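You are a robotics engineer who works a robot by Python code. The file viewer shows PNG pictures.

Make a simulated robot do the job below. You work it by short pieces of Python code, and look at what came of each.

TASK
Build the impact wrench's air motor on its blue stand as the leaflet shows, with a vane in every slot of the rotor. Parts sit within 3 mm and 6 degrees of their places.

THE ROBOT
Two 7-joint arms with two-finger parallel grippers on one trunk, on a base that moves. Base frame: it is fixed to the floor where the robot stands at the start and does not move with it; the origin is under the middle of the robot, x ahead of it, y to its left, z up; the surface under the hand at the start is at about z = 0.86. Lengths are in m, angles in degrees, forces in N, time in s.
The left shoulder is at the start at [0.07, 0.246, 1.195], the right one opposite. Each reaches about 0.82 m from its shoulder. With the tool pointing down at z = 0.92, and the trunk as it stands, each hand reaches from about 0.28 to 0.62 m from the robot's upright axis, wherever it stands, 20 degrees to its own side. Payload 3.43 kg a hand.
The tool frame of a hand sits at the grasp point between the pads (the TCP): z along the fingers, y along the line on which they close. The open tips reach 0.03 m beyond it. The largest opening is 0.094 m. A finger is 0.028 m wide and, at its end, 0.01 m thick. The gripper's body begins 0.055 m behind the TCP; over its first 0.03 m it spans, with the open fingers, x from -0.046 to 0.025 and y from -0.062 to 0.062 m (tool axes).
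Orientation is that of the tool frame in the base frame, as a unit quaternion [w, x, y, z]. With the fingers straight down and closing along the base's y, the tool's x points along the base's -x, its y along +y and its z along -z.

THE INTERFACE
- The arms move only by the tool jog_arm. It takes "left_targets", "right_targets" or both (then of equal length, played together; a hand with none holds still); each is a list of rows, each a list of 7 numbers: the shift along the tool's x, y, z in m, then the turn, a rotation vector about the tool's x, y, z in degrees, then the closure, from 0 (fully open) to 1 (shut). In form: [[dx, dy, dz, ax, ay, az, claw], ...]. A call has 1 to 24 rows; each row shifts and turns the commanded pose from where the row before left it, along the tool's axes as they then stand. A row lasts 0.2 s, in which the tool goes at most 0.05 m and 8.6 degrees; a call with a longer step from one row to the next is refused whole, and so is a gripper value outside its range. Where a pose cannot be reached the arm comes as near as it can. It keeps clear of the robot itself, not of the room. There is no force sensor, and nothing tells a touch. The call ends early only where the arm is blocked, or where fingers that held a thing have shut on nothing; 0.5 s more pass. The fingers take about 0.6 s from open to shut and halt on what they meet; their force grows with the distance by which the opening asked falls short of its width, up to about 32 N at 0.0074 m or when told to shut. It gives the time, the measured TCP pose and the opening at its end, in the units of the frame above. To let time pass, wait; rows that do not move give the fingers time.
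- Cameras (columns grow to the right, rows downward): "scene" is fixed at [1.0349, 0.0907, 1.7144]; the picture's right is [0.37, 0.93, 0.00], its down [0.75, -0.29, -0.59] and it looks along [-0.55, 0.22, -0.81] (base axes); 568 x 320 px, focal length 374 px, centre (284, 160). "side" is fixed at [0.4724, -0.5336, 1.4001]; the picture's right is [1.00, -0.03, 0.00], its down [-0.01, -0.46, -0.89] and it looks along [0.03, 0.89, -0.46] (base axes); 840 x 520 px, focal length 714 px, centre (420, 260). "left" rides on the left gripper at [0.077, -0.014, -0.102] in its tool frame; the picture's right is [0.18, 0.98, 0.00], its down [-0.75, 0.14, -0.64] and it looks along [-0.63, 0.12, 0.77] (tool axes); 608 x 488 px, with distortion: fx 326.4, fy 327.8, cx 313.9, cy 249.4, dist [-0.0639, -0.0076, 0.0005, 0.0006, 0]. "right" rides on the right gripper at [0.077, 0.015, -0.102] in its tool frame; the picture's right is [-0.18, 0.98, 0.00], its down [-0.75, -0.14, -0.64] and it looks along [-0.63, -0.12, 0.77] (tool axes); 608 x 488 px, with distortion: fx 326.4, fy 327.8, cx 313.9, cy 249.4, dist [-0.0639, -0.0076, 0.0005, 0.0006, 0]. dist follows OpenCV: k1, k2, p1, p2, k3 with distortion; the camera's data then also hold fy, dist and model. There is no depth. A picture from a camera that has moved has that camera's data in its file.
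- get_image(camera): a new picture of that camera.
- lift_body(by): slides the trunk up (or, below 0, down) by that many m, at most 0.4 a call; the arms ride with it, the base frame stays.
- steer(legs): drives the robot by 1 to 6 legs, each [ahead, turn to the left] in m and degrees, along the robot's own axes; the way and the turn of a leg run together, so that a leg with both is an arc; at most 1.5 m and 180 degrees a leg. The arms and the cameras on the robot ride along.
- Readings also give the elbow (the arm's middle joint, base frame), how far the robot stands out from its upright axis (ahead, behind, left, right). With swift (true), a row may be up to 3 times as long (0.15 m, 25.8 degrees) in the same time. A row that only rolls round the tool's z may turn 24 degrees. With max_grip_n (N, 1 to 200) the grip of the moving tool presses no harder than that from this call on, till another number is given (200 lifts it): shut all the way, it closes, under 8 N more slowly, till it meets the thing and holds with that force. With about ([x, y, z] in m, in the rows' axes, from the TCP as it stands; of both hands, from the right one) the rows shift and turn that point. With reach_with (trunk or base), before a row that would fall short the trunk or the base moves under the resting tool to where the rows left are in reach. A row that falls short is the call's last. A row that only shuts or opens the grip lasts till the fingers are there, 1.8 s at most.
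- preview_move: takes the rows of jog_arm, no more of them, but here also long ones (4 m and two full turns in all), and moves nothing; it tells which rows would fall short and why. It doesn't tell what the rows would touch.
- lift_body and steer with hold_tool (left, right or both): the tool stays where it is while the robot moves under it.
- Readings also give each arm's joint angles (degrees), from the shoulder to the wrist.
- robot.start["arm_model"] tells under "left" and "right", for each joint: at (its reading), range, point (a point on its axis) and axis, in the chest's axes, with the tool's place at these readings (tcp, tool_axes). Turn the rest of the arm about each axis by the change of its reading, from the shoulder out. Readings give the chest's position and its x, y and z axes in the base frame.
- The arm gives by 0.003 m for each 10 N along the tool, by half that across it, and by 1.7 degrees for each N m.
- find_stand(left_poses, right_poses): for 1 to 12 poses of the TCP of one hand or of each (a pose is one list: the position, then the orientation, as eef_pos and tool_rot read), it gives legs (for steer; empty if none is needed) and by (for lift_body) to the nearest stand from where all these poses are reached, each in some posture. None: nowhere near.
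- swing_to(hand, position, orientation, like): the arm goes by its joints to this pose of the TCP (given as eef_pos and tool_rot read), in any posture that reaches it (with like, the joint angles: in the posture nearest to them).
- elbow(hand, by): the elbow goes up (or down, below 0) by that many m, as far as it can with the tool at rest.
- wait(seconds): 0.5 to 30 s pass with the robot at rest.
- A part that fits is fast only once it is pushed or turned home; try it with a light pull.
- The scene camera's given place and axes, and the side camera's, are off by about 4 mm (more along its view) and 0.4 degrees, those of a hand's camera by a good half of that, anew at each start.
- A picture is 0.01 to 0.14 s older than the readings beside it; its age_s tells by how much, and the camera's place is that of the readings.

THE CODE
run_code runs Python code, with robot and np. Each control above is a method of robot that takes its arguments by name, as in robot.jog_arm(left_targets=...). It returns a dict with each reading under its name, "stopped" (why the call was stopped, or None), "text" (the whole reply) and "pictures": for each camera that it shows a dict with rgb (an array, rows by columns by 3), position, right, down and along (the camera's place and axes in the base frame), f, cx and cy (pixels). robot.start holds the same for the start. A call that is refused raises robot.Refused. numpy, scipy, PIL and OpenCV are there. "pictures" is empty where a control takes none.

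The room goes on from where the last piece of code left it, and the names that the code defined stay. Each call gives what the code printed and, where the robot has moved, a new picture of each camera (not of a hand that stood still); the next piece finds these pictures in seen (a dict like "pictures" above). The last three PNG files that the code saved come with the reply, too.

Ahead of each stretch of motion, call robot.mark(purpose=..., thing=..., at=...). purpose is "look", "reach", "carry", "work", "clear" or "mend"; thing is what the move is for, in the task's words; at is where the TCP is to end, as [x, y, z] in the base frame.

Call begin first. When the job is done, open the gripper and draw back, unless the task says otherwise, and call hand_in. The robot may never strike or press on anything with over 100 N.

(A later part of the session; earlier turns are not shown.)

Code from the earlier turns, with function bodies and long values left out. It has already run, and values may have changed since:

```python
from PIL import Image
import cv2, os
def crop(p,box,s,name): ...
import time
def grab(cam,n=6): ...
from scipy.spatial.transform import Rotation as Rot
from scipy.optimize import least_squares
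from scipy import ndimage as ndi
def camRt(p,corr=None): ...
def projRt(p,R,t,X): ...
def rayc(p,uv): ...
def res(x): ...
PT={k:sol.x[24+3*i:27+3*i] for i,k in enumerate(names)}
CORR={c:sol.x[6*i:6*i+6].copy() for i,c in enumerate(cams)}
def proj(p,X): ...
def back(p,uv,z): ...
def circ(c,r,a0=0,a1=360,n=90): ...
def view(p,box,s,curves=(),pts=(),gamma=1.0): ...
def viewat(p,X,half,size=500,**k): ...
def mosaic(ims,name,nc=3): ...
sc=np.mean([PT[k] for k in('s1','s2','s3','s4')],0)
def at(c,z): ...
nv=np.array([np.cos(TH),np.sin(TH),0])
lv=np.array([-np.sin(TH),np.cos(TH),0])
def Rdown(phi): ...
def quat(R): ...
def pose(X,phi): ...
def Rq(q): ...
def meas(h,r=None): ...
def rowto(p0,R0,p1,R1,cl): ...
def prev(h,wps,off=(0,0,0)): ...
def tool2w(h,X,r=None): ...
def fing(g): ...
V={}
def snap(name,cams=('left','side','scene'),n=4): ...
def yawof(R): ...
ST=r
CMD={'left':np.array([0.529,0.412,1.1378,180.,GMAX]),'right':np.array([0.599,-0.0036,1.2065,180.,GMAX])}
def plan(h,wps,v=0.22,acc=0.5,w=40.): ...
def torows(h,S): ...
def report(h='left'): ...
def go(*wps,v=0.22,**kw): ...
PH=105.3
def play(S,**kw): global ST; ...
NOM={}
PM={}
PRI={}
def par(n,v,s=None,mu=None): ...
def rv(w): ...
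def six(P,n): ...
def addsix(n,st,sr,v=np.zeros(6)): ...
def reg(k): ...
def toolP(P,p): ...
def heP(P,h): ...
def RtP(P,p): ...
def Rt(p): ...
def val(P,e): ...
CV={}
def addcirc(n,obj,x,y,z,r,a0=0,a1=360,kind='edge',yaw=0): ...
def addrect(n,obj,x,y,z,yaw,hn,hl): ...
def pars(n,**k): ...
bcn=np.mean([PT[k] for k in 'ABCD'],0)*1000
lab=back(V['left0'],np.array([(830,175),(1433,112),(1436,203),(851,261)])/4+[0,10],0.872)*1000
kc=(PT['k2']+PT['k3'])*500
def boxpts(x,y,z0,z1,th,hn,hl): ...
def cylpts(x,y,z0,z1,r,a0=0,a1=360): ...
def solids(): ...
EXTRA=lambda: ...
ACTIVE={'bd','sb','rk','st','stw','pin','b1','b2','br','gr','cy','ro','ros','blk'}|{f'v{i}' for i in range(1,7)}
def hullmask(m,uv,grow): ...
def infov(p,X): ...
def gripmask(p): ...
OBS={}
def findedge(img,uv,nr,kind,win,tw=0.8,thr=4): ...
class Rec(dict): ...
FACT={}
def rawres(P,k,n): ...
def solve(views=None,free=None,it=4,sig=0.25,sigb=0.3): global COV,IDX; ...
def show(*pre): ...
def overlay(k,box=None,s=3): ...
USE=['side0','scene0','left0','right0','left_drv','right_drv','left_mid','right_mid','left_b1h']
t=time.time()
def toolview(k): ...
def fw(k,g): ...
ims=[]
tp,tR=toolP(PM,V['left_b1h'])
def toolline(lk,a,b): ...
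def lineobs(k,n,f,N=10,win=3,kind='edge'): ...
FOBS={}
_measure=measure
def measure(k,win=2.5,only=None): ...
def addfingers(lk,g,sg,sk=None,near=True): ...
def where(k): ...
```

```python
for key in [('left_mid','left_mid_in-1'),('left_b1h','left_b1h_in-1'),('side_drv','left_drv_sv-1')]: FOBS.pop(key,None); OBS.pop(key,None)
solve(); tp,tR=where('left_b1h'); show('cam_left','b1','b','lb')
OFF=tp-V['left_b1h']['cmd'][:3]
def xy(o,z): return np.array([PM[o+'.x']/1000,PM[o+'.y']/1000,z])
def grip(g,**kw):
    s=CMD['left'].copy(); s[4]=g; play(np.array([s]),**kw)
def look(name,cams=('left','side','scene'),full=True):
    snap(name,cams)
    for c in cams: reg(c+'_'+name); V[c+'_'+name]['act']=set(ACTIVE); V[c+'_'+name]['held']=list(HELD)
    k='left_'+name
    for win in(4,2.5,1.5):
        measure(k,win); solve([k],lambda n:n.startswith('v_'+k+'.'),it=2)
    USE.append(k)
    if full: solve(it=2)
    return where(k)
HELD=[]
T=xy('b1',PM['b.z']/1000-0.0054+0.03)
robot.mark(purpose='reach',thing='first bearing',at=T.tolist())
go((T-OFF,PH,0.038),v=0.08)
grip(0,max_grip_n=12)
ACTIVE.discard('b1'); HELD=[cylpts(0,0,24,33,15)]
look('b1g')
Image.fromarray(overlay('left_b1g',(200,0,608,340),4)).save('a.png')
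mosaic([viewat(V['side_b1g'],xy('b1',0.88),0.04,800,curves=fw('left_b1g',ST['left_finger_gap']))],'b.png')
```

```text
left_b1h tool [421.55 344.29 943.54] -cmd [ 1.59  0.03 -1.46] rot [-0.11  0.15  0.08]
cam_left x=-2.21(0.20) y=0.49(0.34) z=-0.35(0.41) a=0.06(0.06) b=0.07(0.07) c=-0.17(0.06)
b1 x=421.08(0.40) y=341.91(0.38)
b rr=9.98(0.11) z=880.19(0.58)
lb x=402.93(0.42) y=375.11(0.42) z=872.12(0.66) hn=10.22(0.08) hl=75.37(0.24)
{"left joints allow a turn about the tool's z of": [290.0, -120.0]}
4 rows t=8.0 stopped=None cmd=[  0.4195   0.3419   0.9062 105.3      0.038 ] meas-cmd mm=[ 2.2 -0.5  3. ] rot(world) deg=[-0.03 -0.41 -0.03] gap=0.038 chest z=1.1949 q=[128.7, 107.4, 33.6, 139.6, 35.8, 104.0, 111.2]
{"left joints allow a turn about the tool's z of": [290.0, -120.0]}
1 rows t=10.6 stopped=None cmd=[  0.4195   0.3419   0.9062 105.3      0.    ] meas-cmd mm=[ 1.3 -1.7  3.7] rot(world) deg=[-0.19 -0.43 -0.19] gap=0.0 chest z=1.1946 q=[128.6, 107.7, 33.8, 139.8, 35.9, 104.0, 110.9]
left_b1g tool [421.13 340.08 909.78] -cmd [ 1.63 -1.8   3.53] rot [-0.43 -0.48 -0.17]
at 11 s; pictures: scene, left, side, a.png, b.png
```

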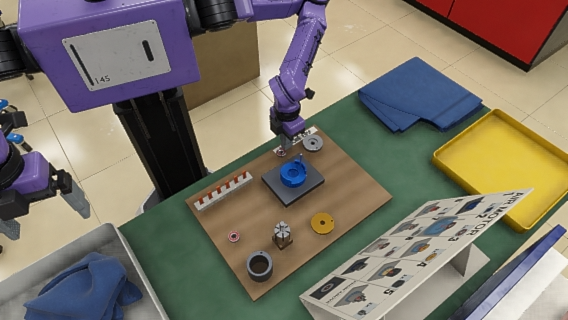

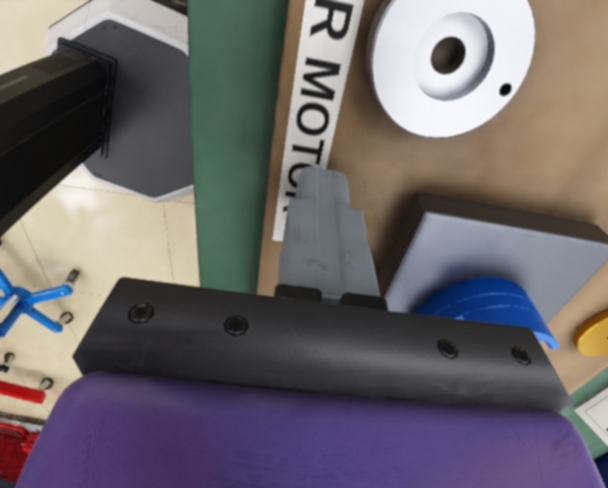

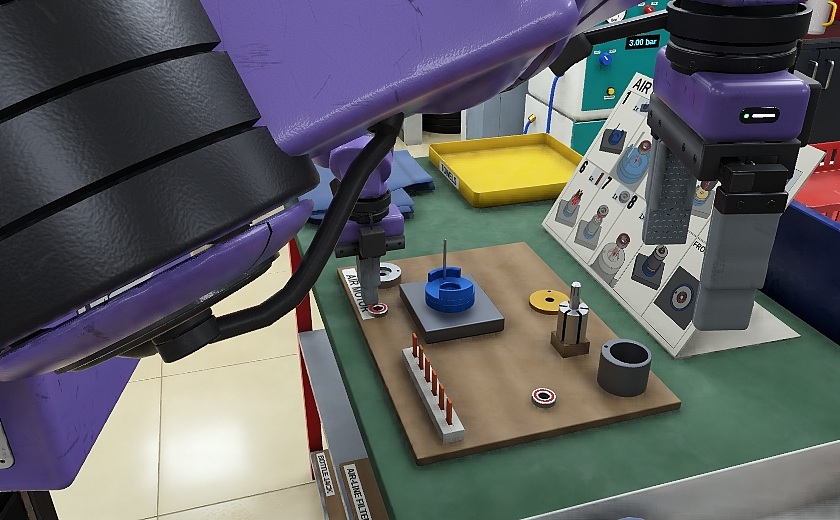

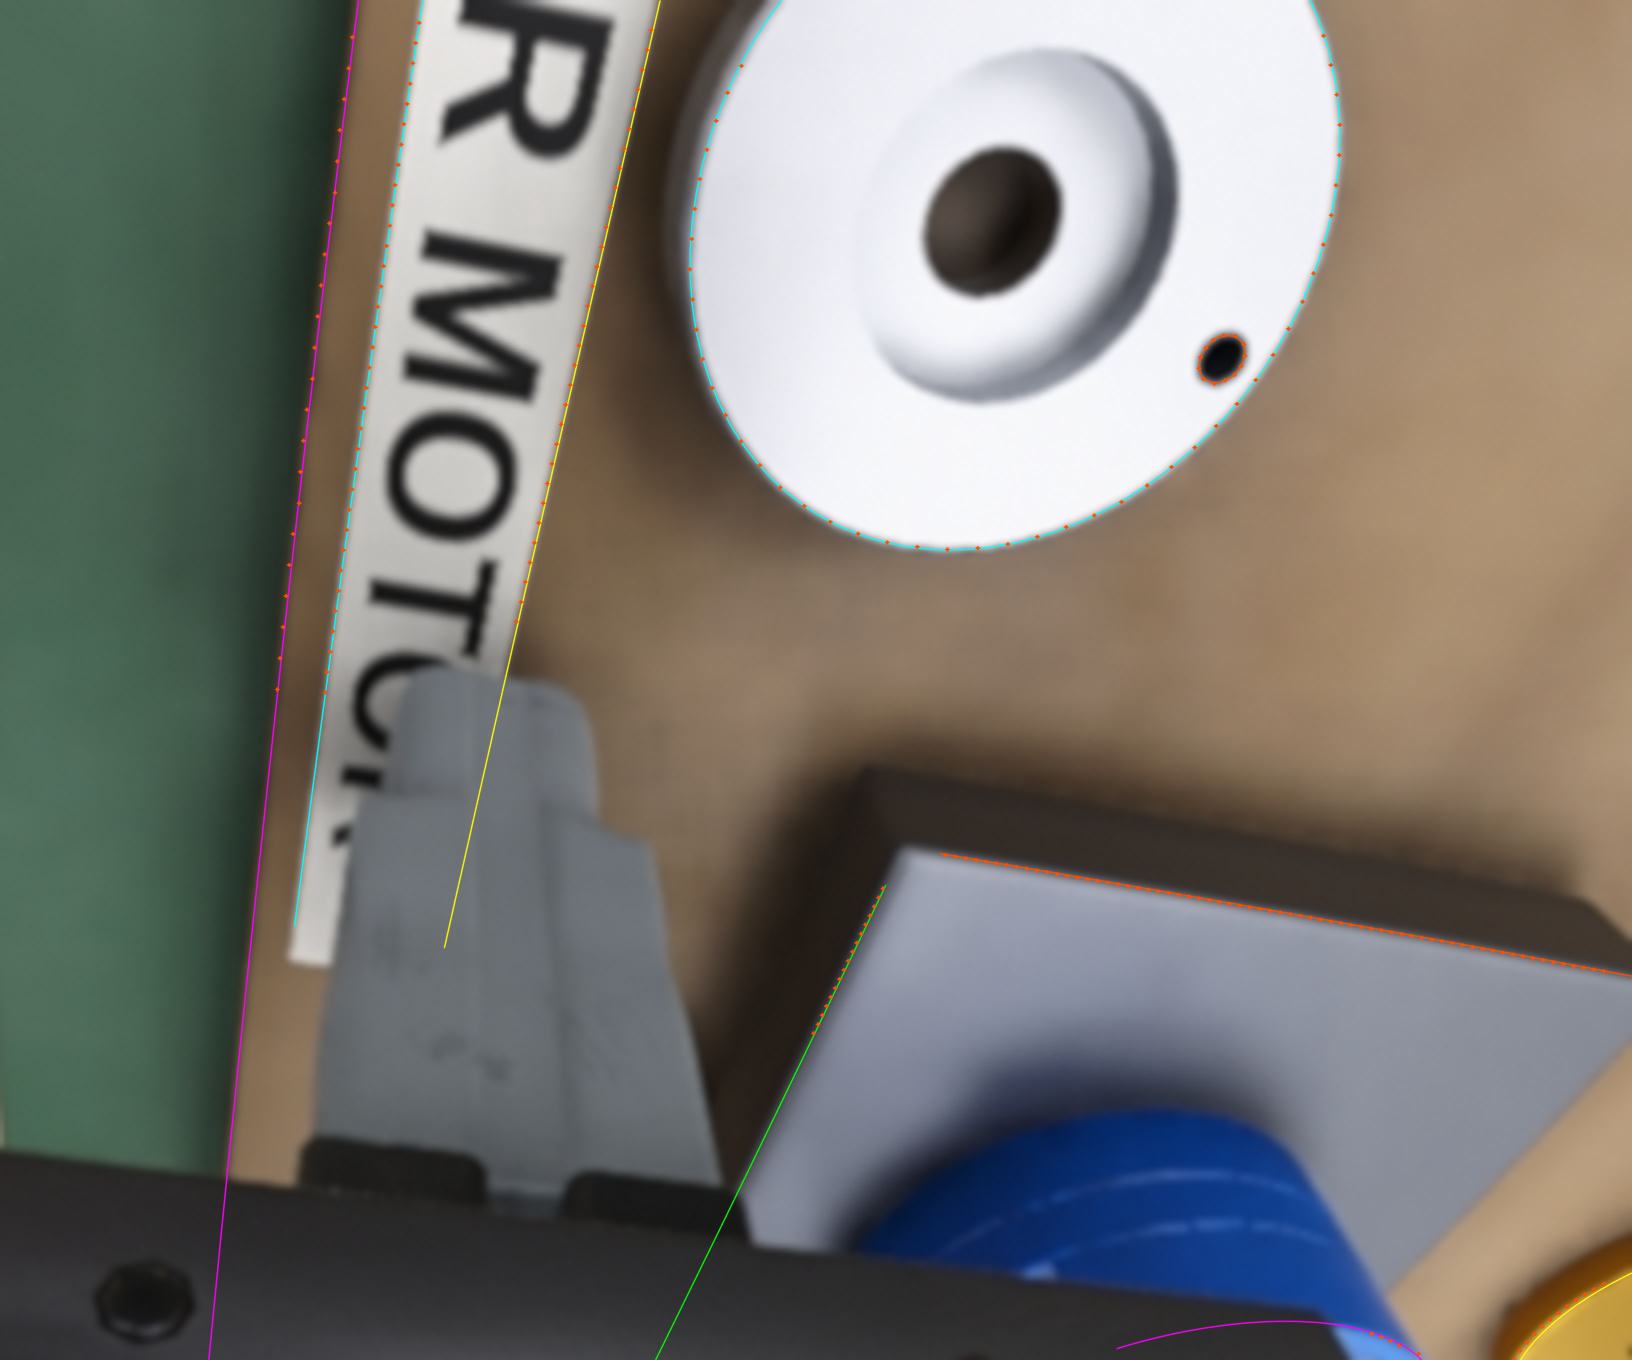

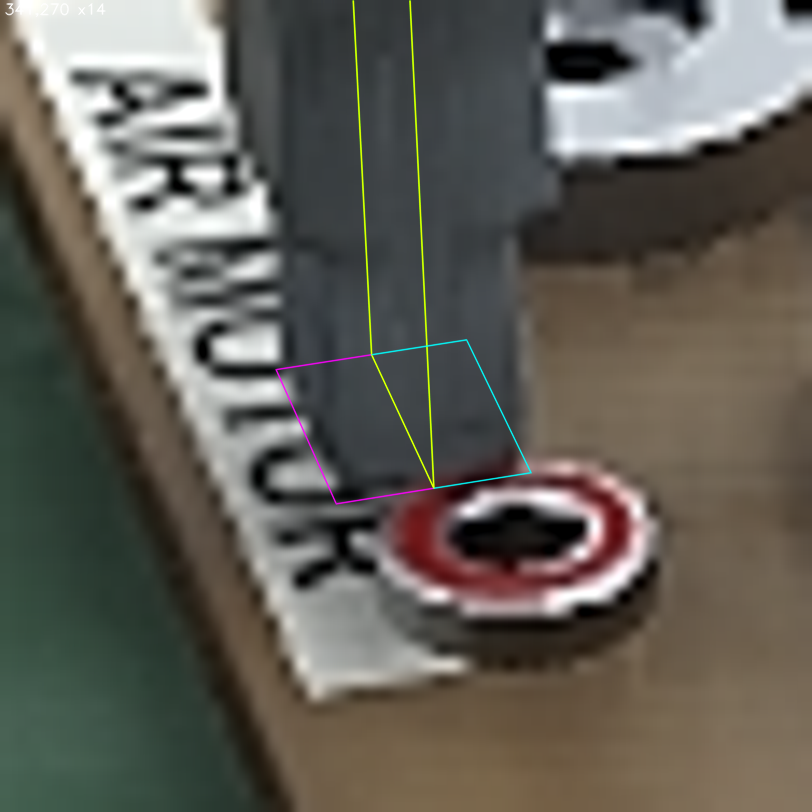

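```python
X=back(V['side_b1g'],np.array([341+518/14,270+533/14]),0.8802); print(X)
pars('b3',x=X[0]*1000,y=X[1]*1000); addcirc('b3_r','b3','b3.x','b3.y','b.z','b.rr',kind='red')
_sol=solids
EXTRA=lambda:[('b3',cylpts(PM['b3.x'],PM['b3.y'],872,880,14))]
ACTIVE.add('b3'); HELD=[]
robot.mark(purpose='mend',thing='first bearing',at=at(X,0.905).tolist())
c=CMD['left'][:3].copy()
go((c+[0,0,0.012],None,0,0.003,0.05),(at(X,0.92)-OFF,None,0.046),v=0.06)
look('b3h')
show('b3','b1')
Image.fromarray(overlay('left_b3h',(200,0,608,340),4)).save('a.png')
```

```text
[0.4337 0.317  0.8802]
{"left joints allow a turn about the tool's z of": [290.0, -110.0]}
4 rows t=11.9 stopped=None cmd=[  0.4321   0.317    0.9215 105.3      0.046 ] meas-cmd mm=[ 2.  -0.7 -1.3] rot(world) deg=[-0.18  0.14 -0.19] gap=0.0457 chest z=1.1943 q=[135.3, 97.5, 27.9, 139.6, 42.7, 100.2, 120.5]
left_b3h tool [434.57 315.07 921.51] -cmd [ 2.45 -1.95  0.05] rot [-0.28  0.11 -0.12]
b3 x=433.53(0.34) y=317.52(0.38)
b1 x=421.31(0.32) y=341.89(0.33)
at 12 s; pictures: scene, left, side, a.png
```

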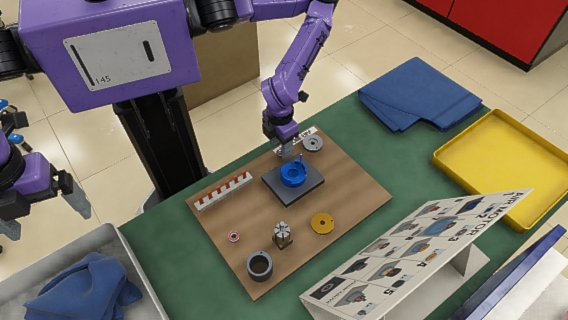

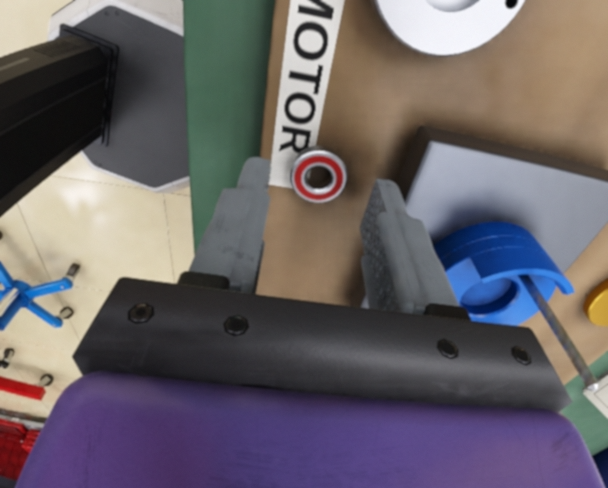

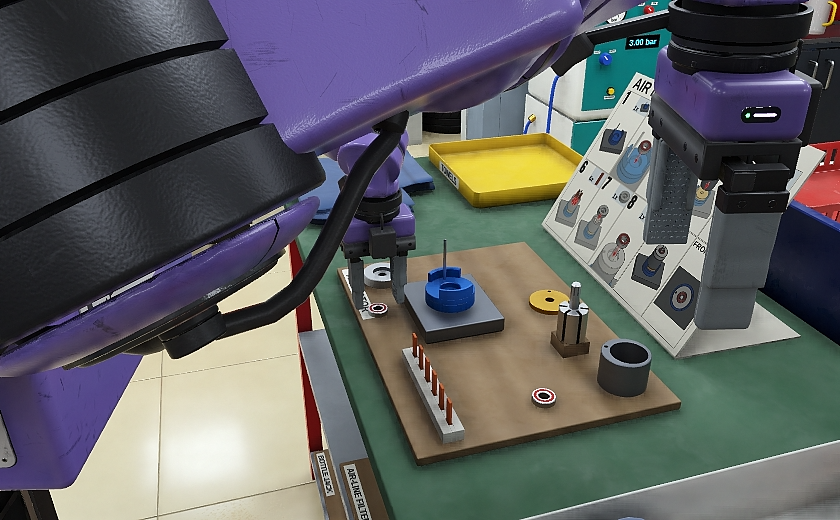

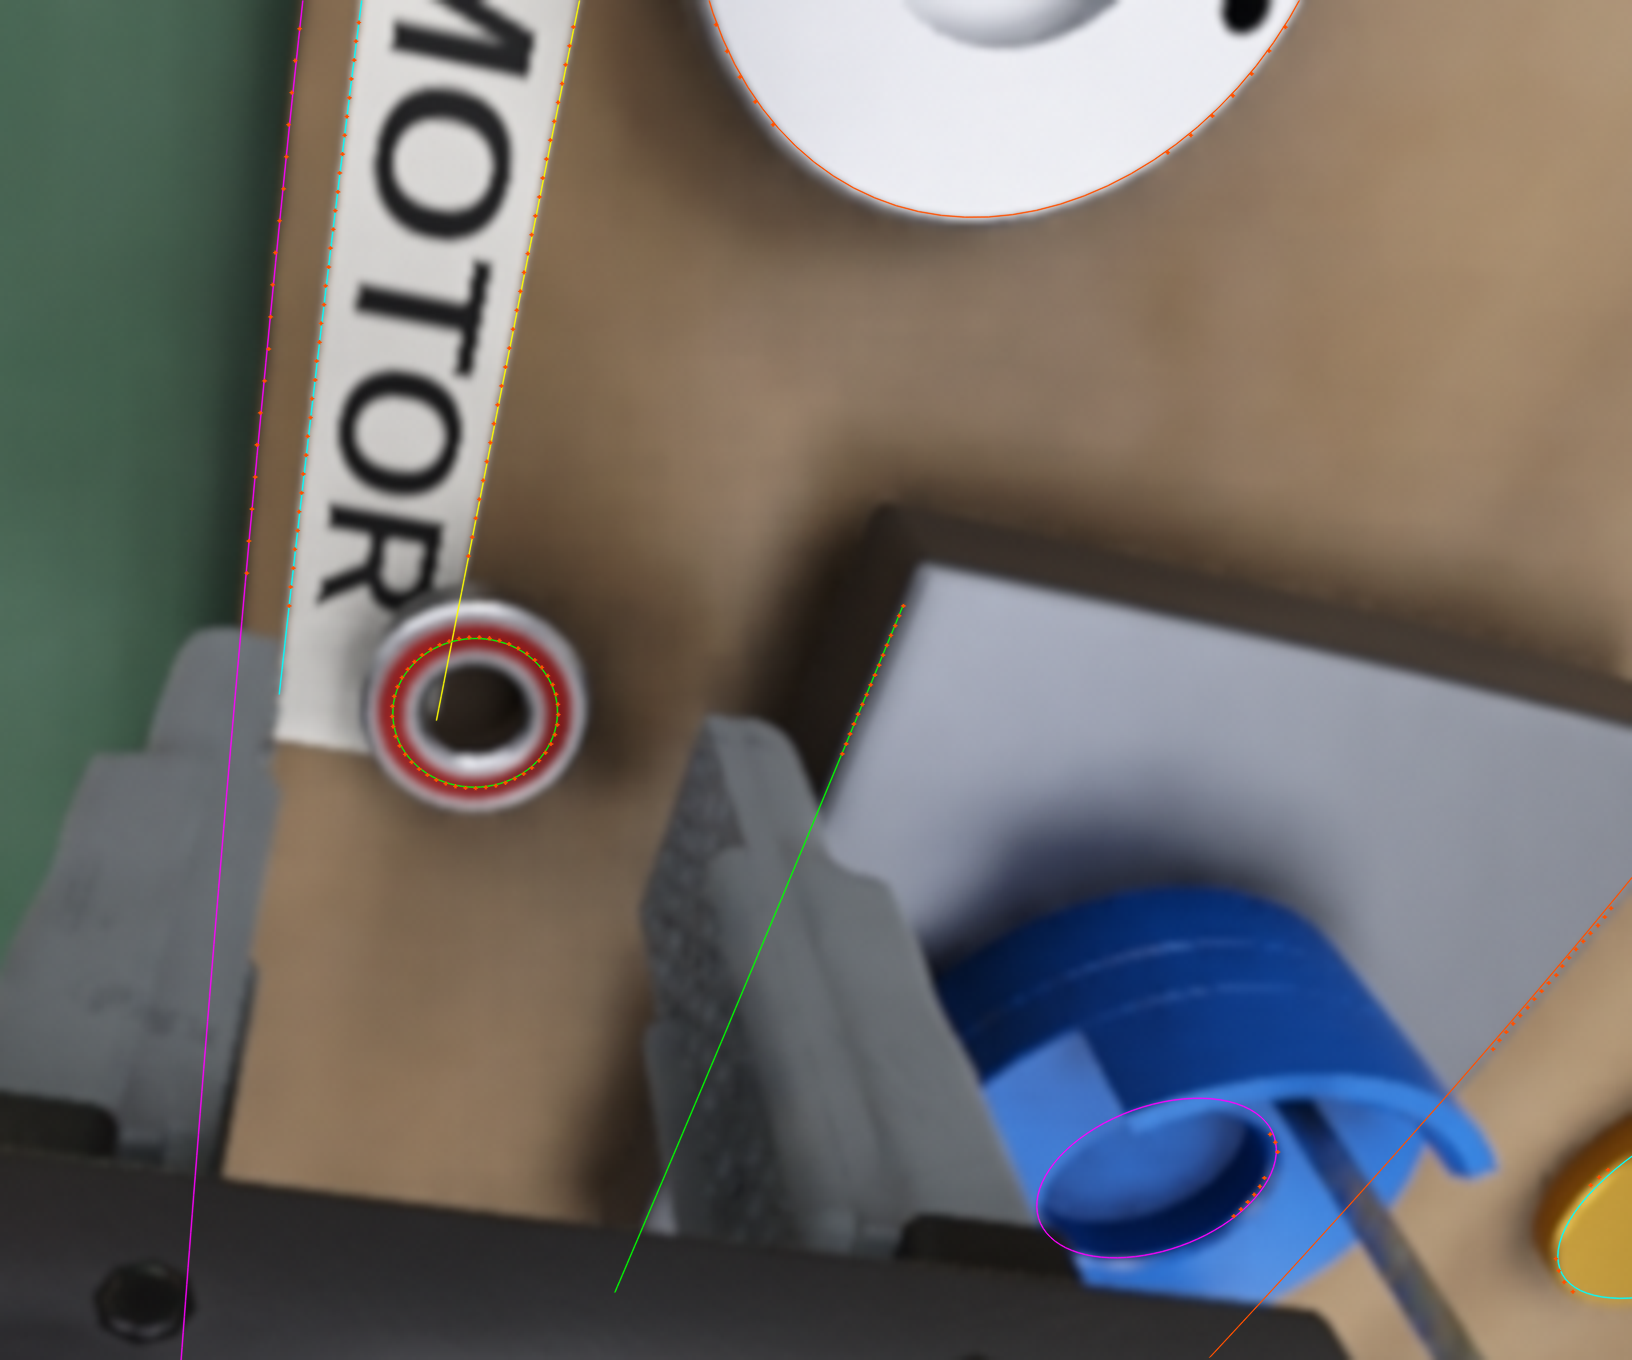

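```python
def refit(k,loose=(),full=True,reset=True):
    if reset:
        for a in 'xyzabc': PM[f'v_{k}.{a}']=0
    fr=lambda n:n.startswith('v_'+k+'.') or n in loose
    for win in(6,4,2.5,1.5,1.5):
        measure(k,win); solve([k],fr,it=2,sigb=0.3+win/4 if win>2 else 0.3)
    if full: solve(it=2)
    print({n:(len(OBS[(kk,n)][0]),round(float(np.median(rawres(PM,kk,n))),2),round(float(np.std(rawres(PM,kk,n))),2)) for kk,n in OBS if kk==k})
    return where(k)
def look(name,cams=('left','side','scene'),full=True,loose=()):
    snap(name,cams)
    for c in cams: reg(c+'_'+name); V[c+'_'+name]['act']=set(ACTIVE); V[c+'_'+name]['held']=list(HELD)
    USE.append('left_'+name)
    return refit('left_'+name,loose,full)
for key in [q for q in OBS if q[0]=='left_b3h']: OBS.pop(key)
solve()
refit('left_b3h',('b3.x','b3.y')); refit('left_b1g'); where('left_b1h'); where('left_mid')
show('b3','b1','sb','b','lb','cam_left')
for o in('b1','b3','sb'): print(o,xy(o,0)@nv,xy(o,0)@lv)
Image.fromarray(overlay('left_b3h',(200,0,608,340),4)).save('a.png')
mosaic([viewat(V['side_'+k],xy('b1',0.91),0.08,700,gamma=0.6) for k in('b1g','b3h')]+[viewat(V['scene_'+k],xy('b1',0.91),0.08,700,gamma=0.6) for k in('b1g','b3h')],'b.png',2)
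```

```text
{'bd0': (6, -0.87, 0.04), 'bd2': (18, -0.02, 0.19), 'lb0': (29, 0.19, 0.05), 'lb2': (31, -0.06, 0.07), 'sb0': (17, -0.61, 0.13), 'sb1': (61, 0.65, 0.03), 'sb2': (15, 0.01, 0.06), 'st_p': (11, 0.88, 0.62), 'st_f0': (6, -1.15, 0.25), 'st_w0': (30, 0.36, 0.22), 'pin_t': (7, -0.08, 0.07), 'br_o': (7, -1.36, 0.34), 'gr_o': (25, 0.01, 0.07), 'b3_r': (49, -0.24, 0.04)}
left_b3h tool [434.51 315.28 921.38] -cmd [ 2.4  -1.74 -0.08] rot [-0.31  0.1  -0.12]
{'bd0': (8, -0.43, 0.06), 'bd2': (22, -0.31, 0.23), 'lb0': (31, 0.25, 0.05), 'lb2': (34, -0.12, 0.06), 'sb0': (16, -1.24, 0.06), 'sb1': (66, -0.03, 0.04), 'sb2': (17, -0.32, 0.02), 'st_w0': (7, -0.13, 0.58), 'br_o': (17, -1.57, 0.17), 'gr_o': (46, 0.04, 0.13), 'gr_h': (14, -0.11, 0.1)}
left_b1g tool [421.19 339.95 909.92] -cmd [ 1.7  -1.93  3.67] rot [-0.39 -0.43 -0.16]
left_b1h tool [421.76 344.26 943.91] -cmd [ 1.79 -0.   -1.09] rot [-0.09  0.14  0.11]
left_mid tool [ 470.87  375.1  1067.06] -cmd [ 1.82 -0.1  -0.82] rot [-0.23 -0.27 -0.06]
b3 x=433.44(0.33) y=317.85(0.35)
b1 x=421.31(0.32) y=341.85(0.33)
sb x=533.11(0.38) y=312.59(0.36) z=893.09(0.51) th=15.41(0.07) hn=54.25(0.13) hl=64.09(0.15)
b rr=10.01(0.09) z=880.55(0.50)
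lb x=403.10(0.34) y=375.00(0.37) z=872.50(0.58) hn=10.15(0.06) hl=75.30(0.23)
cam_left x=-2.26(0.18) y=0.46(0.32) z=-0.21(0.38) a=0.05(0.05) b=0.08(0.06) c=-0.17(0.05)
b1 0.49658402551412073 0.2185608281663821
b3 0.5019458209375804 0.19221406079806969
sb 0.5967016224035564 0.1608332398471195
at 12 s; pictures: a.png, b.png
```

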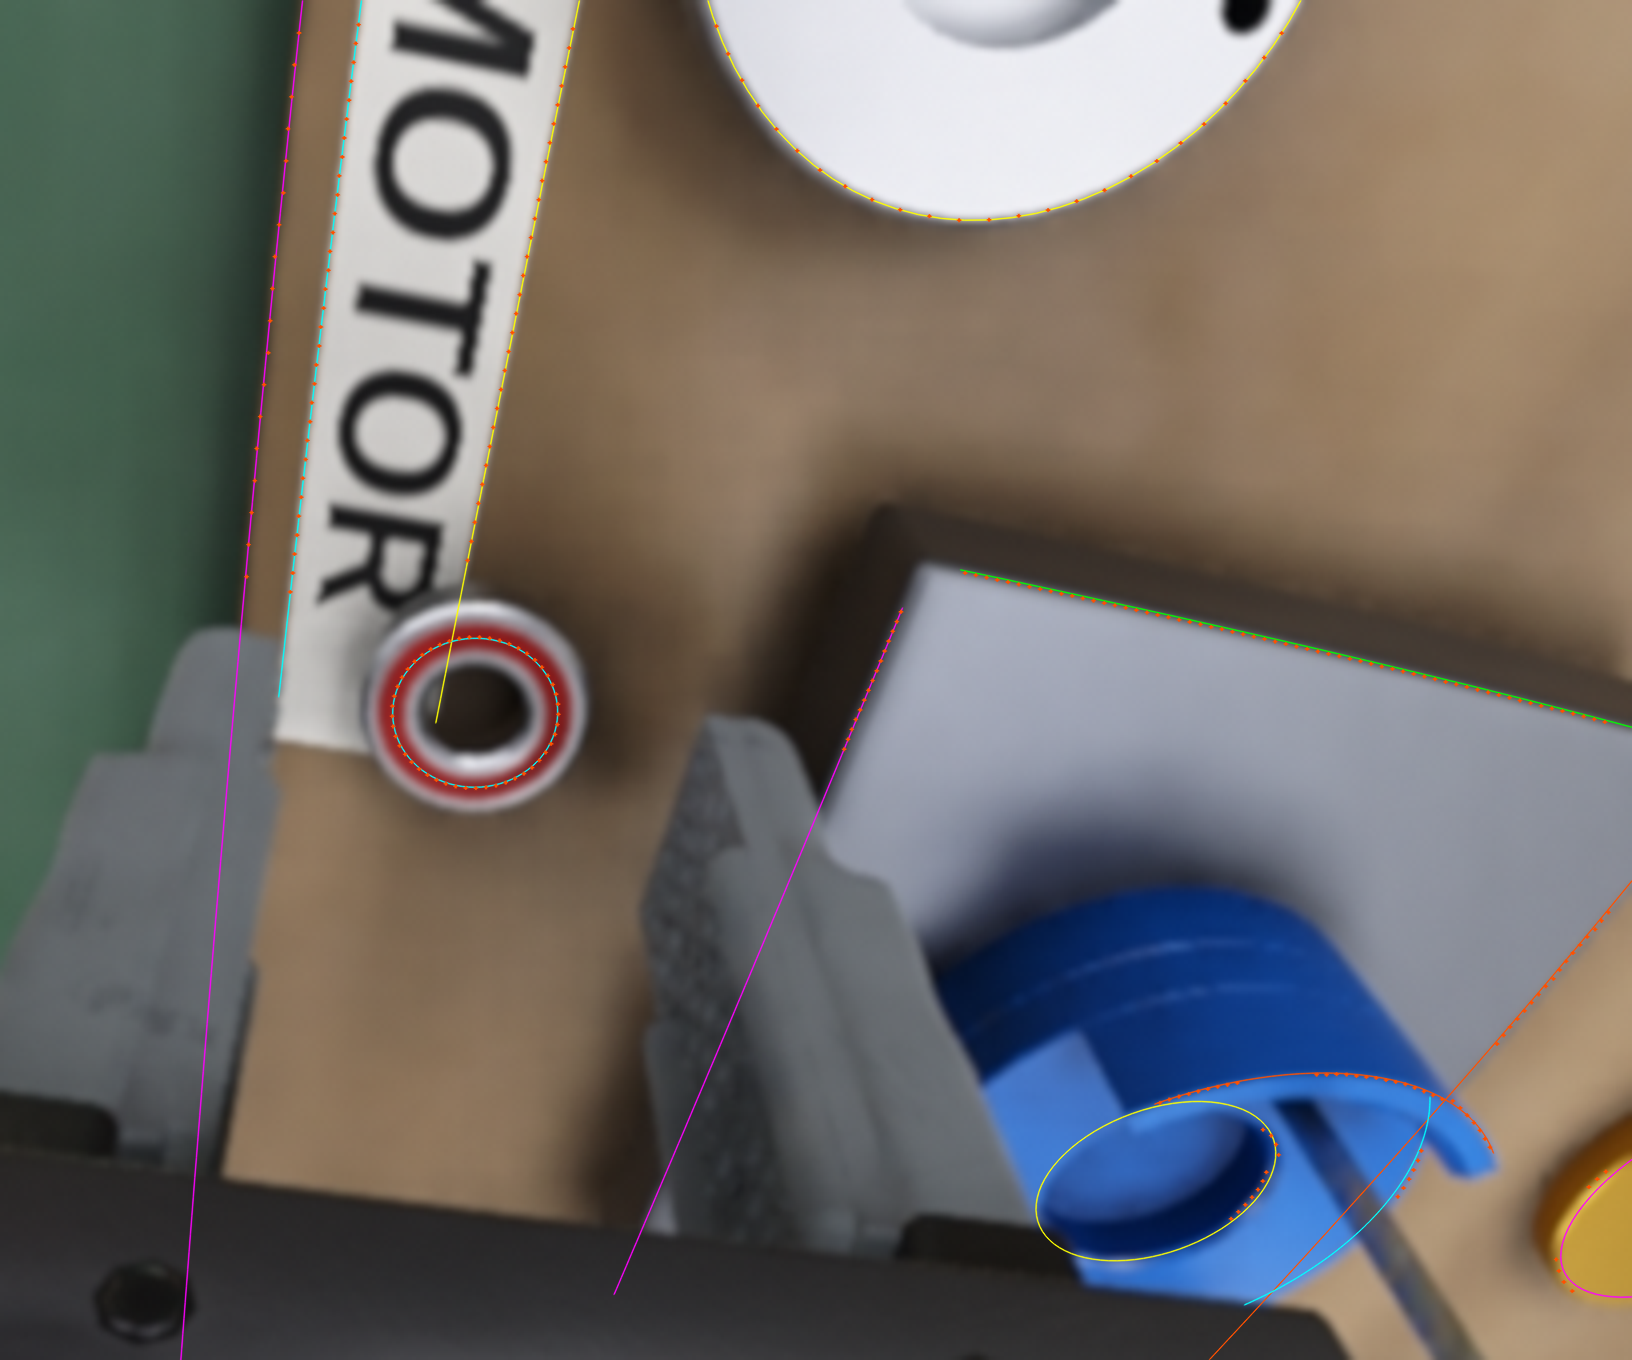

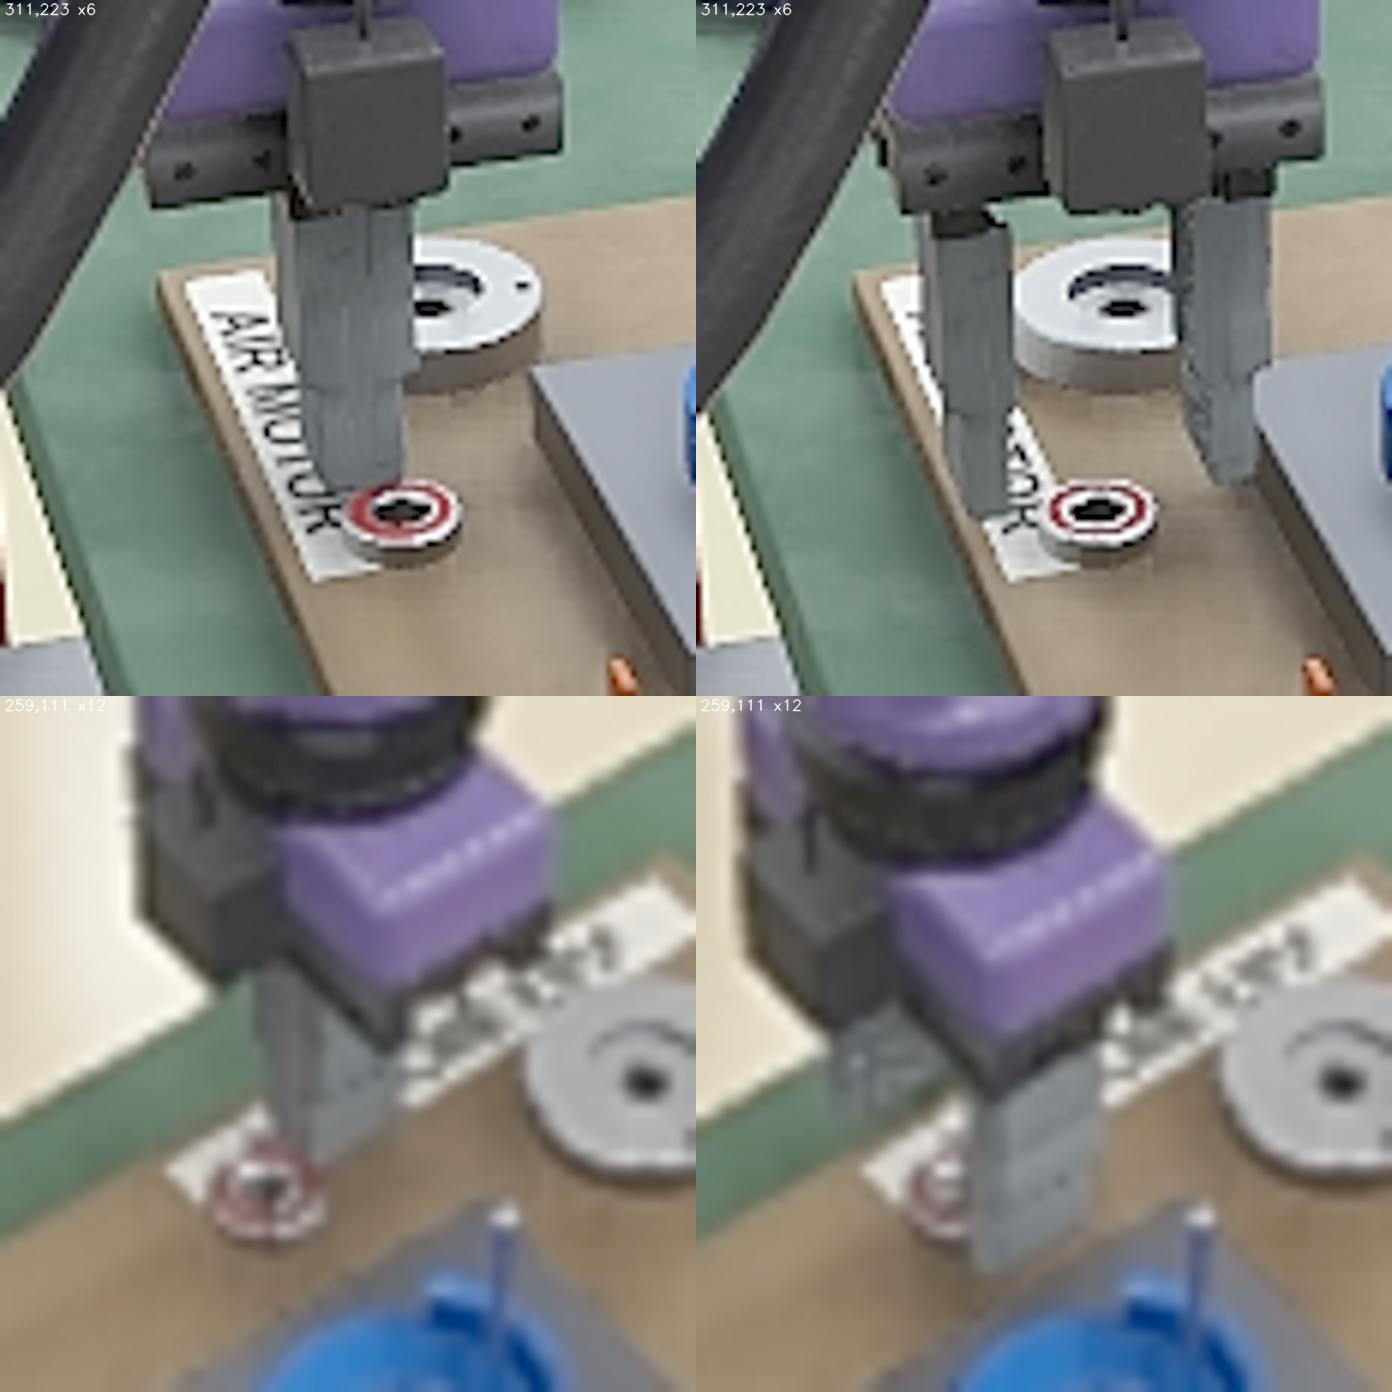

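```python
def offs(k): return toolP(PM,V[k])[0]-V[k]['cmd'][:3]
T=xy('b3',PM['b.z']/1000-0.0054+0.03)
robot.mark(purpose='mend',thing='first bearing',at=T.tolist())
go((T-offs('left_b3h'),PH,None),v=0.025)
tp,tR=look('b3d',loose=('b3.x','b3.y'))
print('bearing in tool',(xy('b3',PM['b.z']/1000)-tp)@tR*1000)
```

```text
{"left joints allow a turn about the tool's z of": [290.0, -120.0]}
4 rows t=13.1 stopped=None cmd=[  0.431    0.3196   0.9053 105.3      0.046 ] meas-cmd mm=[ 1.8 -1.4  1.2] rot(world) deg=[-0.25  0.05 -0.19] gap=0.0457 chest z=1.1943 q=[134.4, 97.3, 25.7, 138.6, 42.1, 96.9, 121.5]
{'bd2': (18, -0.01, 0.26), 'lb0': (31, 0.12, 0.07), 'lb2': (29, -0.04, 0.08), 'sb0': (13, -0.88, 0.12), 'sb1': (55, 0.33, 0.05), 'sb2': (10, -0.1, 0.05), 'st_f0': (6, -0.73, 0.14), 'st_w0': (27, 0.06, 0.21), 'gr_o': (31, 0.0, 0.12), 'gr_h': (16, -0.04, 0.09), 'b3_r': (51, -0.13, 0.05)}
left_b3d tool [433.62 317.91 906.44] -cmd [ 2.62 -1.67  1.17] rot [-0.27  0.17 -0.13]
bearing in tool [ 0.2605 -0.2976 25.6585]
at 13 s; pictures: scene, left, side
```

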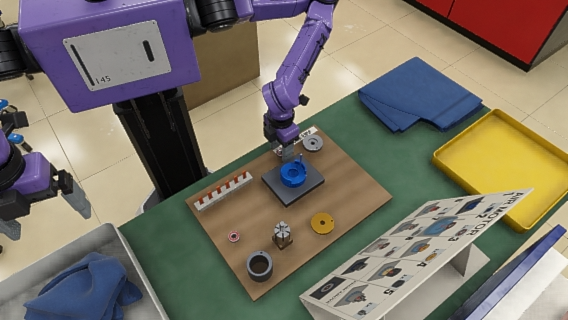

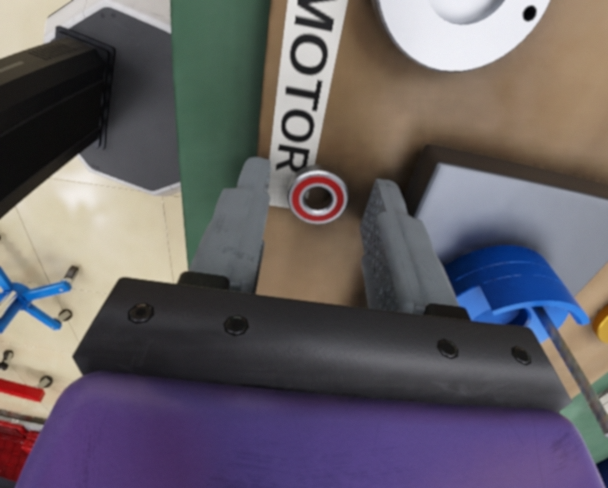

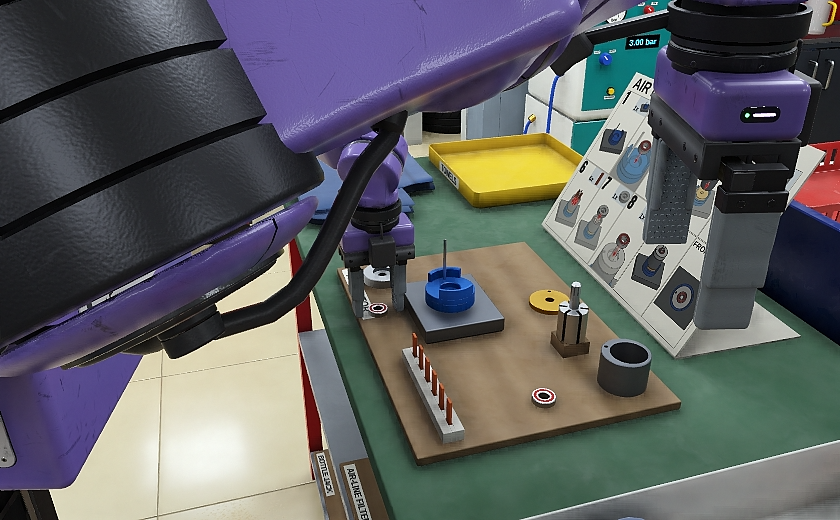

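```python
def dgo(d,dyaw=0,g=None,v=0.02,**kw): go((CMD['left'][:3]+np.array(d),CMD['left'][3]+dyaw,g),v=v,**kw)
s1=CMD['left'].copy(); s1[2]-=0.0012; s1[4]=0.04; s2=s1.copy(); s2[4]=0
play(np.array([s1,s2]),max_grip_n=12)
ACTIVE.discard('b3'); HELD=[cylpts(0,0,24,33,15)]
tp,tR=look('b3g')
def fitcirc(p,c,r,kind='edge',arcs=((0,360),),wins=(3,1.5,1.2),fixr=False,N=72,thr=4,mask=None):
    """circle in the plane z=c[2] of p's frame (mm)"""
    c=np.array(c,float)
    a=np.concatenate([np.radians(np.linspace(a0,a1,max(4,int(N*(a1-a0)/360)),endpoint=False)) for a0,a1 in arcs]); e=np.stack([np.cos(a),np.sin(a),0*a],-1); tg3=np.stack([-np.sin(a),np.cos(a),0*a],-1)
    for win in wins:
        uv=proj(p,(c+r*e)/1000); tg=proj(p,(c+r*e+0.01*tg3)/1000)-uv; tg/=np.linalg.norm(tg,axis=1)[:,None]; nr=np.stack([-tg[:,1],tg[:,0]],-1)
        nr*=np.sign(((proj(p,(c+(r+.01)*e)/1000)-uv)*nr).sum(1))[:,None]
        d,good=findedge(p['f32'],uv,nr,kind,win,0.8 if r>5 else 0,thr); m=uv+nr*d[:,None]
        if mask is not None: good&=mask[np.clip(uv[:,1].astype(int),0,mask.shape[0]-1),np.clip(uv[:,0].astype(int),0,mask.shape[1]-1)]==0
        def f(x): return ((proj(p,(np.array([x[0],x[1],c[2]])+(r if fixr else x[2])*e)/1000)-m)*nr).sum(1)[good]
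        s=least_squares(f,[c[0],c[1],r],loss='cauchy',f_scale=0.3); c[:2]=s.x[:2]; r=s.x[2]
    return dict(c=c,r=r,rms=round(float(np.median(np.abs(s.fun))),3),n=int(good.sum()),m=m[good])
def pc(n,f): print(n,np.round(f['c'],2),'r',round(f['r'],2),'res',f['rms'],'n',f['n'])
for k,z in(('left_b3d',25.66),('left_b3g',tp[2]*1000-PM['b.z'])): pc(k,fitcirc(toolview(k),[0,0,z],10,'red'))
mosaic([viewat(toolview('left_b3g'),[0,0,.03],0.03,800),viewat(V['side_b3g'],xy('b3',0.88),0.04,800)],'a.png')
```

```text
{"left joints allow a turn about the tool's z of": [290.0, -120.0]}
2 rows t=15.4 stopped=None cmd=[  0.431    0.3196   0.9041 105.3      0.    ] meas-cmd mm=[ 3.4 -1.1  0.4] rot(world) deg=[ 0.    0.   -0.19] gap=0.0272 chest z=1.1943 q=[134.4, 96.8, 25.2, 138.4, 42.1, 96.2, 122.1]
{'bd2': (21, 0.03, 0.26), 'lb0': (30, 0.08, 0.06), 'lb2': (29, 0.0, 0.06), 'sb0': (13, -0.64, 0.1), 'sb1': (54, 0.13, 0.05), 'sb2': (12, -0.14, 0.06), 'st_f0': (6, -0.62, 0.13), 'st_w0': (30, -0.1, 0.2), 'gr_o': (32, 0.03, 0.08), 'gr_h': (17, 0.04, 0.09)}
left_b3g tool [434.03 318.35 904.22] -cmd [ 3.02 -1.23  0.15] rot [-0.14  0.17 -0.14]
left_b3d [ 0.25 -0.29 25.66] r 10.12 res 0.032 n 72
left_b3g [ 0.07 -0.03 23.45] r 10.07 res 0.055 n 72
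at 15 s; pictures: scene, left, side, a.png
```

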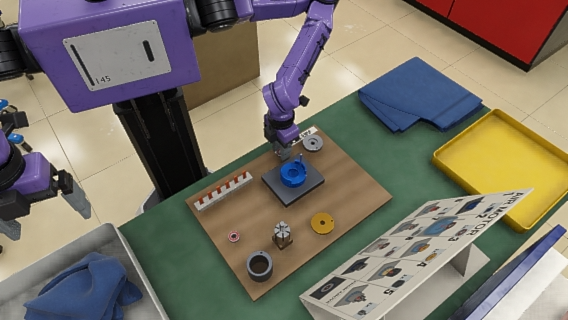

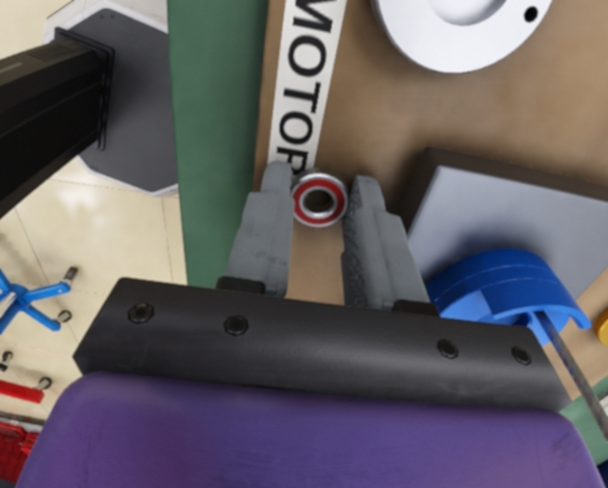

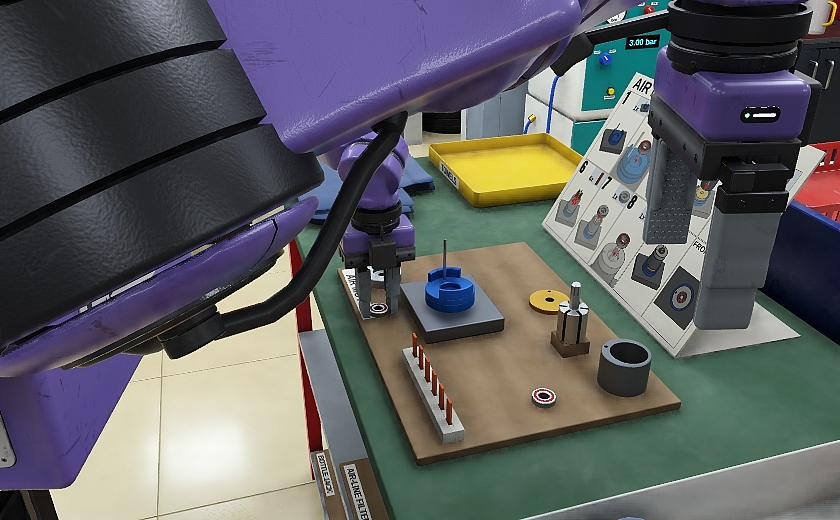

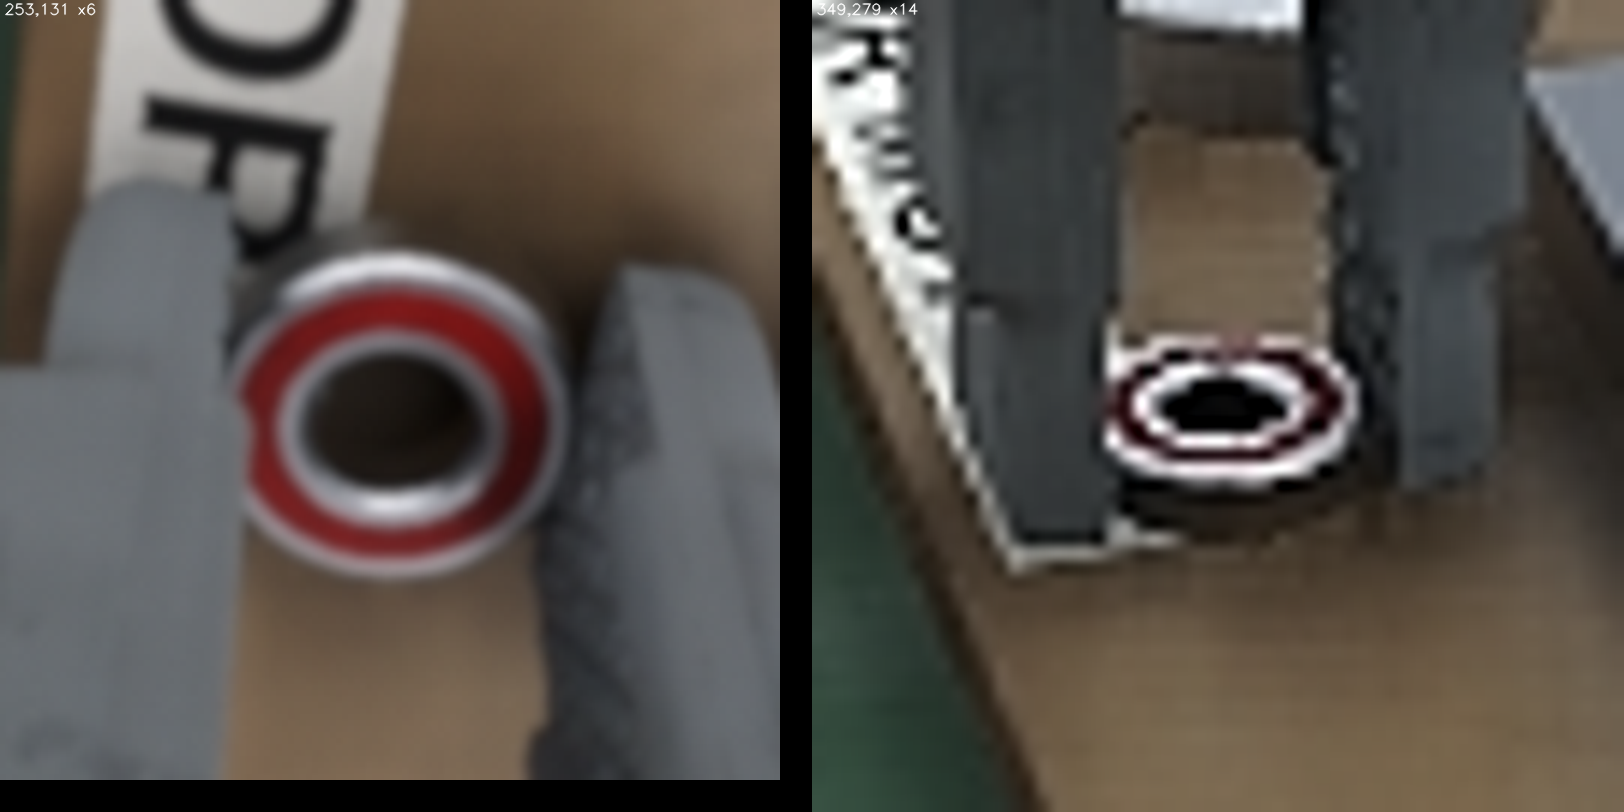

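```python
def nl(n,l,z): return (n*nv+l*lv)/1000+np.array([0,0,z])
OFF=np.array([2.0,-0.8,-0.3])/1000
T=xy('st',0.952)
robot.mark(purpose='carry',thing='first bearing',at=xy('st',0.9435).tolist())
c=CMD['left'][:3].copy()
go((at(c,0.975),None,0,0.035,0.12),(nl(560,154,0.978)-OFF,None,0,0.02,0.12),(at(T,0.972)-OFF,None,0,0.012,0.06),(T-OFF,PH,0,0,0.03))
tp,tR=look('b3s')
f=fitcirc(toolview('left_b3s'),[0,0,23.45],10,'red'); pc('held',f)
print('pocket in tool',(xy('st',PM['st.z']/1000)-tp)@tR*1000); show('st','pin','sb')
Image.fromarray(overlay('left_b3s',(140,0,540,330),4)).save('a.png')
```

```text
{"left joints allow a turn about the tool's z of": [300.0, -50.0]}
11 rows t=18.2 stopped=None cmd=[  0.5308   0.3135   0.9523 105.3      0.    ] meas-cmd mm=[ 1.8  0.4 -0.2] rot(world) deg=[-0.11  0.23 -0.19] gap=0.0272 chest z=1.1943 q=[130.3, 70.4, 36.5, 121.0, 69.4, 84.1, 124.8]
{'bd0': (28, 0.43, 0.07), 'bd2': (43, 0.36, 0.1), 'lb0': (26, 0.03, 0.07), 'lb2': (26, -0.18, 0.04), 'lb3': (13, 0.16, 0.06), 'sb0': (46, 0.91, 0.05), 'sb1': (70, 0.1, 0.19), 'sb2': (62, 0.23, 0.17), 'rk1': (6, 0.01, 0.06), 'rk2': (8, 0.12, 0.05), 'st_w0': (25, 0.13, 0.13), 'st_f1': (11, -0.46, 0.36), 'st_w1': (19, -0.34, 0.18), 'br_i': (19, -0.34, 0.47), 'br_h': (10, 0.13, 0.09)}
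left_b3s tool [532.87 313.19 952.67] -cmd [ 2.11 -0.28  0.37] rot [-0.26  0.18 -0.18]
held [ 0.12  0.24 23.45] r 10.23 res 0.13 n 56
pocket in tool [-0.3978 -0.042  39.3356]
st x=532.81(0.30) y=312.62(0.32) z=913.33(0.43) zw=928.23(0.42) r=33.83(0.09) rp=15.09(0.17)
pin x=526.80(0.40) y=335.57(0.34) z=974.75(0.42) r=1.66(0.10)
sb x=532.79(0.32) y=312.58(0.33) z=893.44(0.45) th=15.41(0.07) hn=54.22(0.11) hl=64.05(0.14)
at 18 s; pictures: scene, left, side, a.png
```

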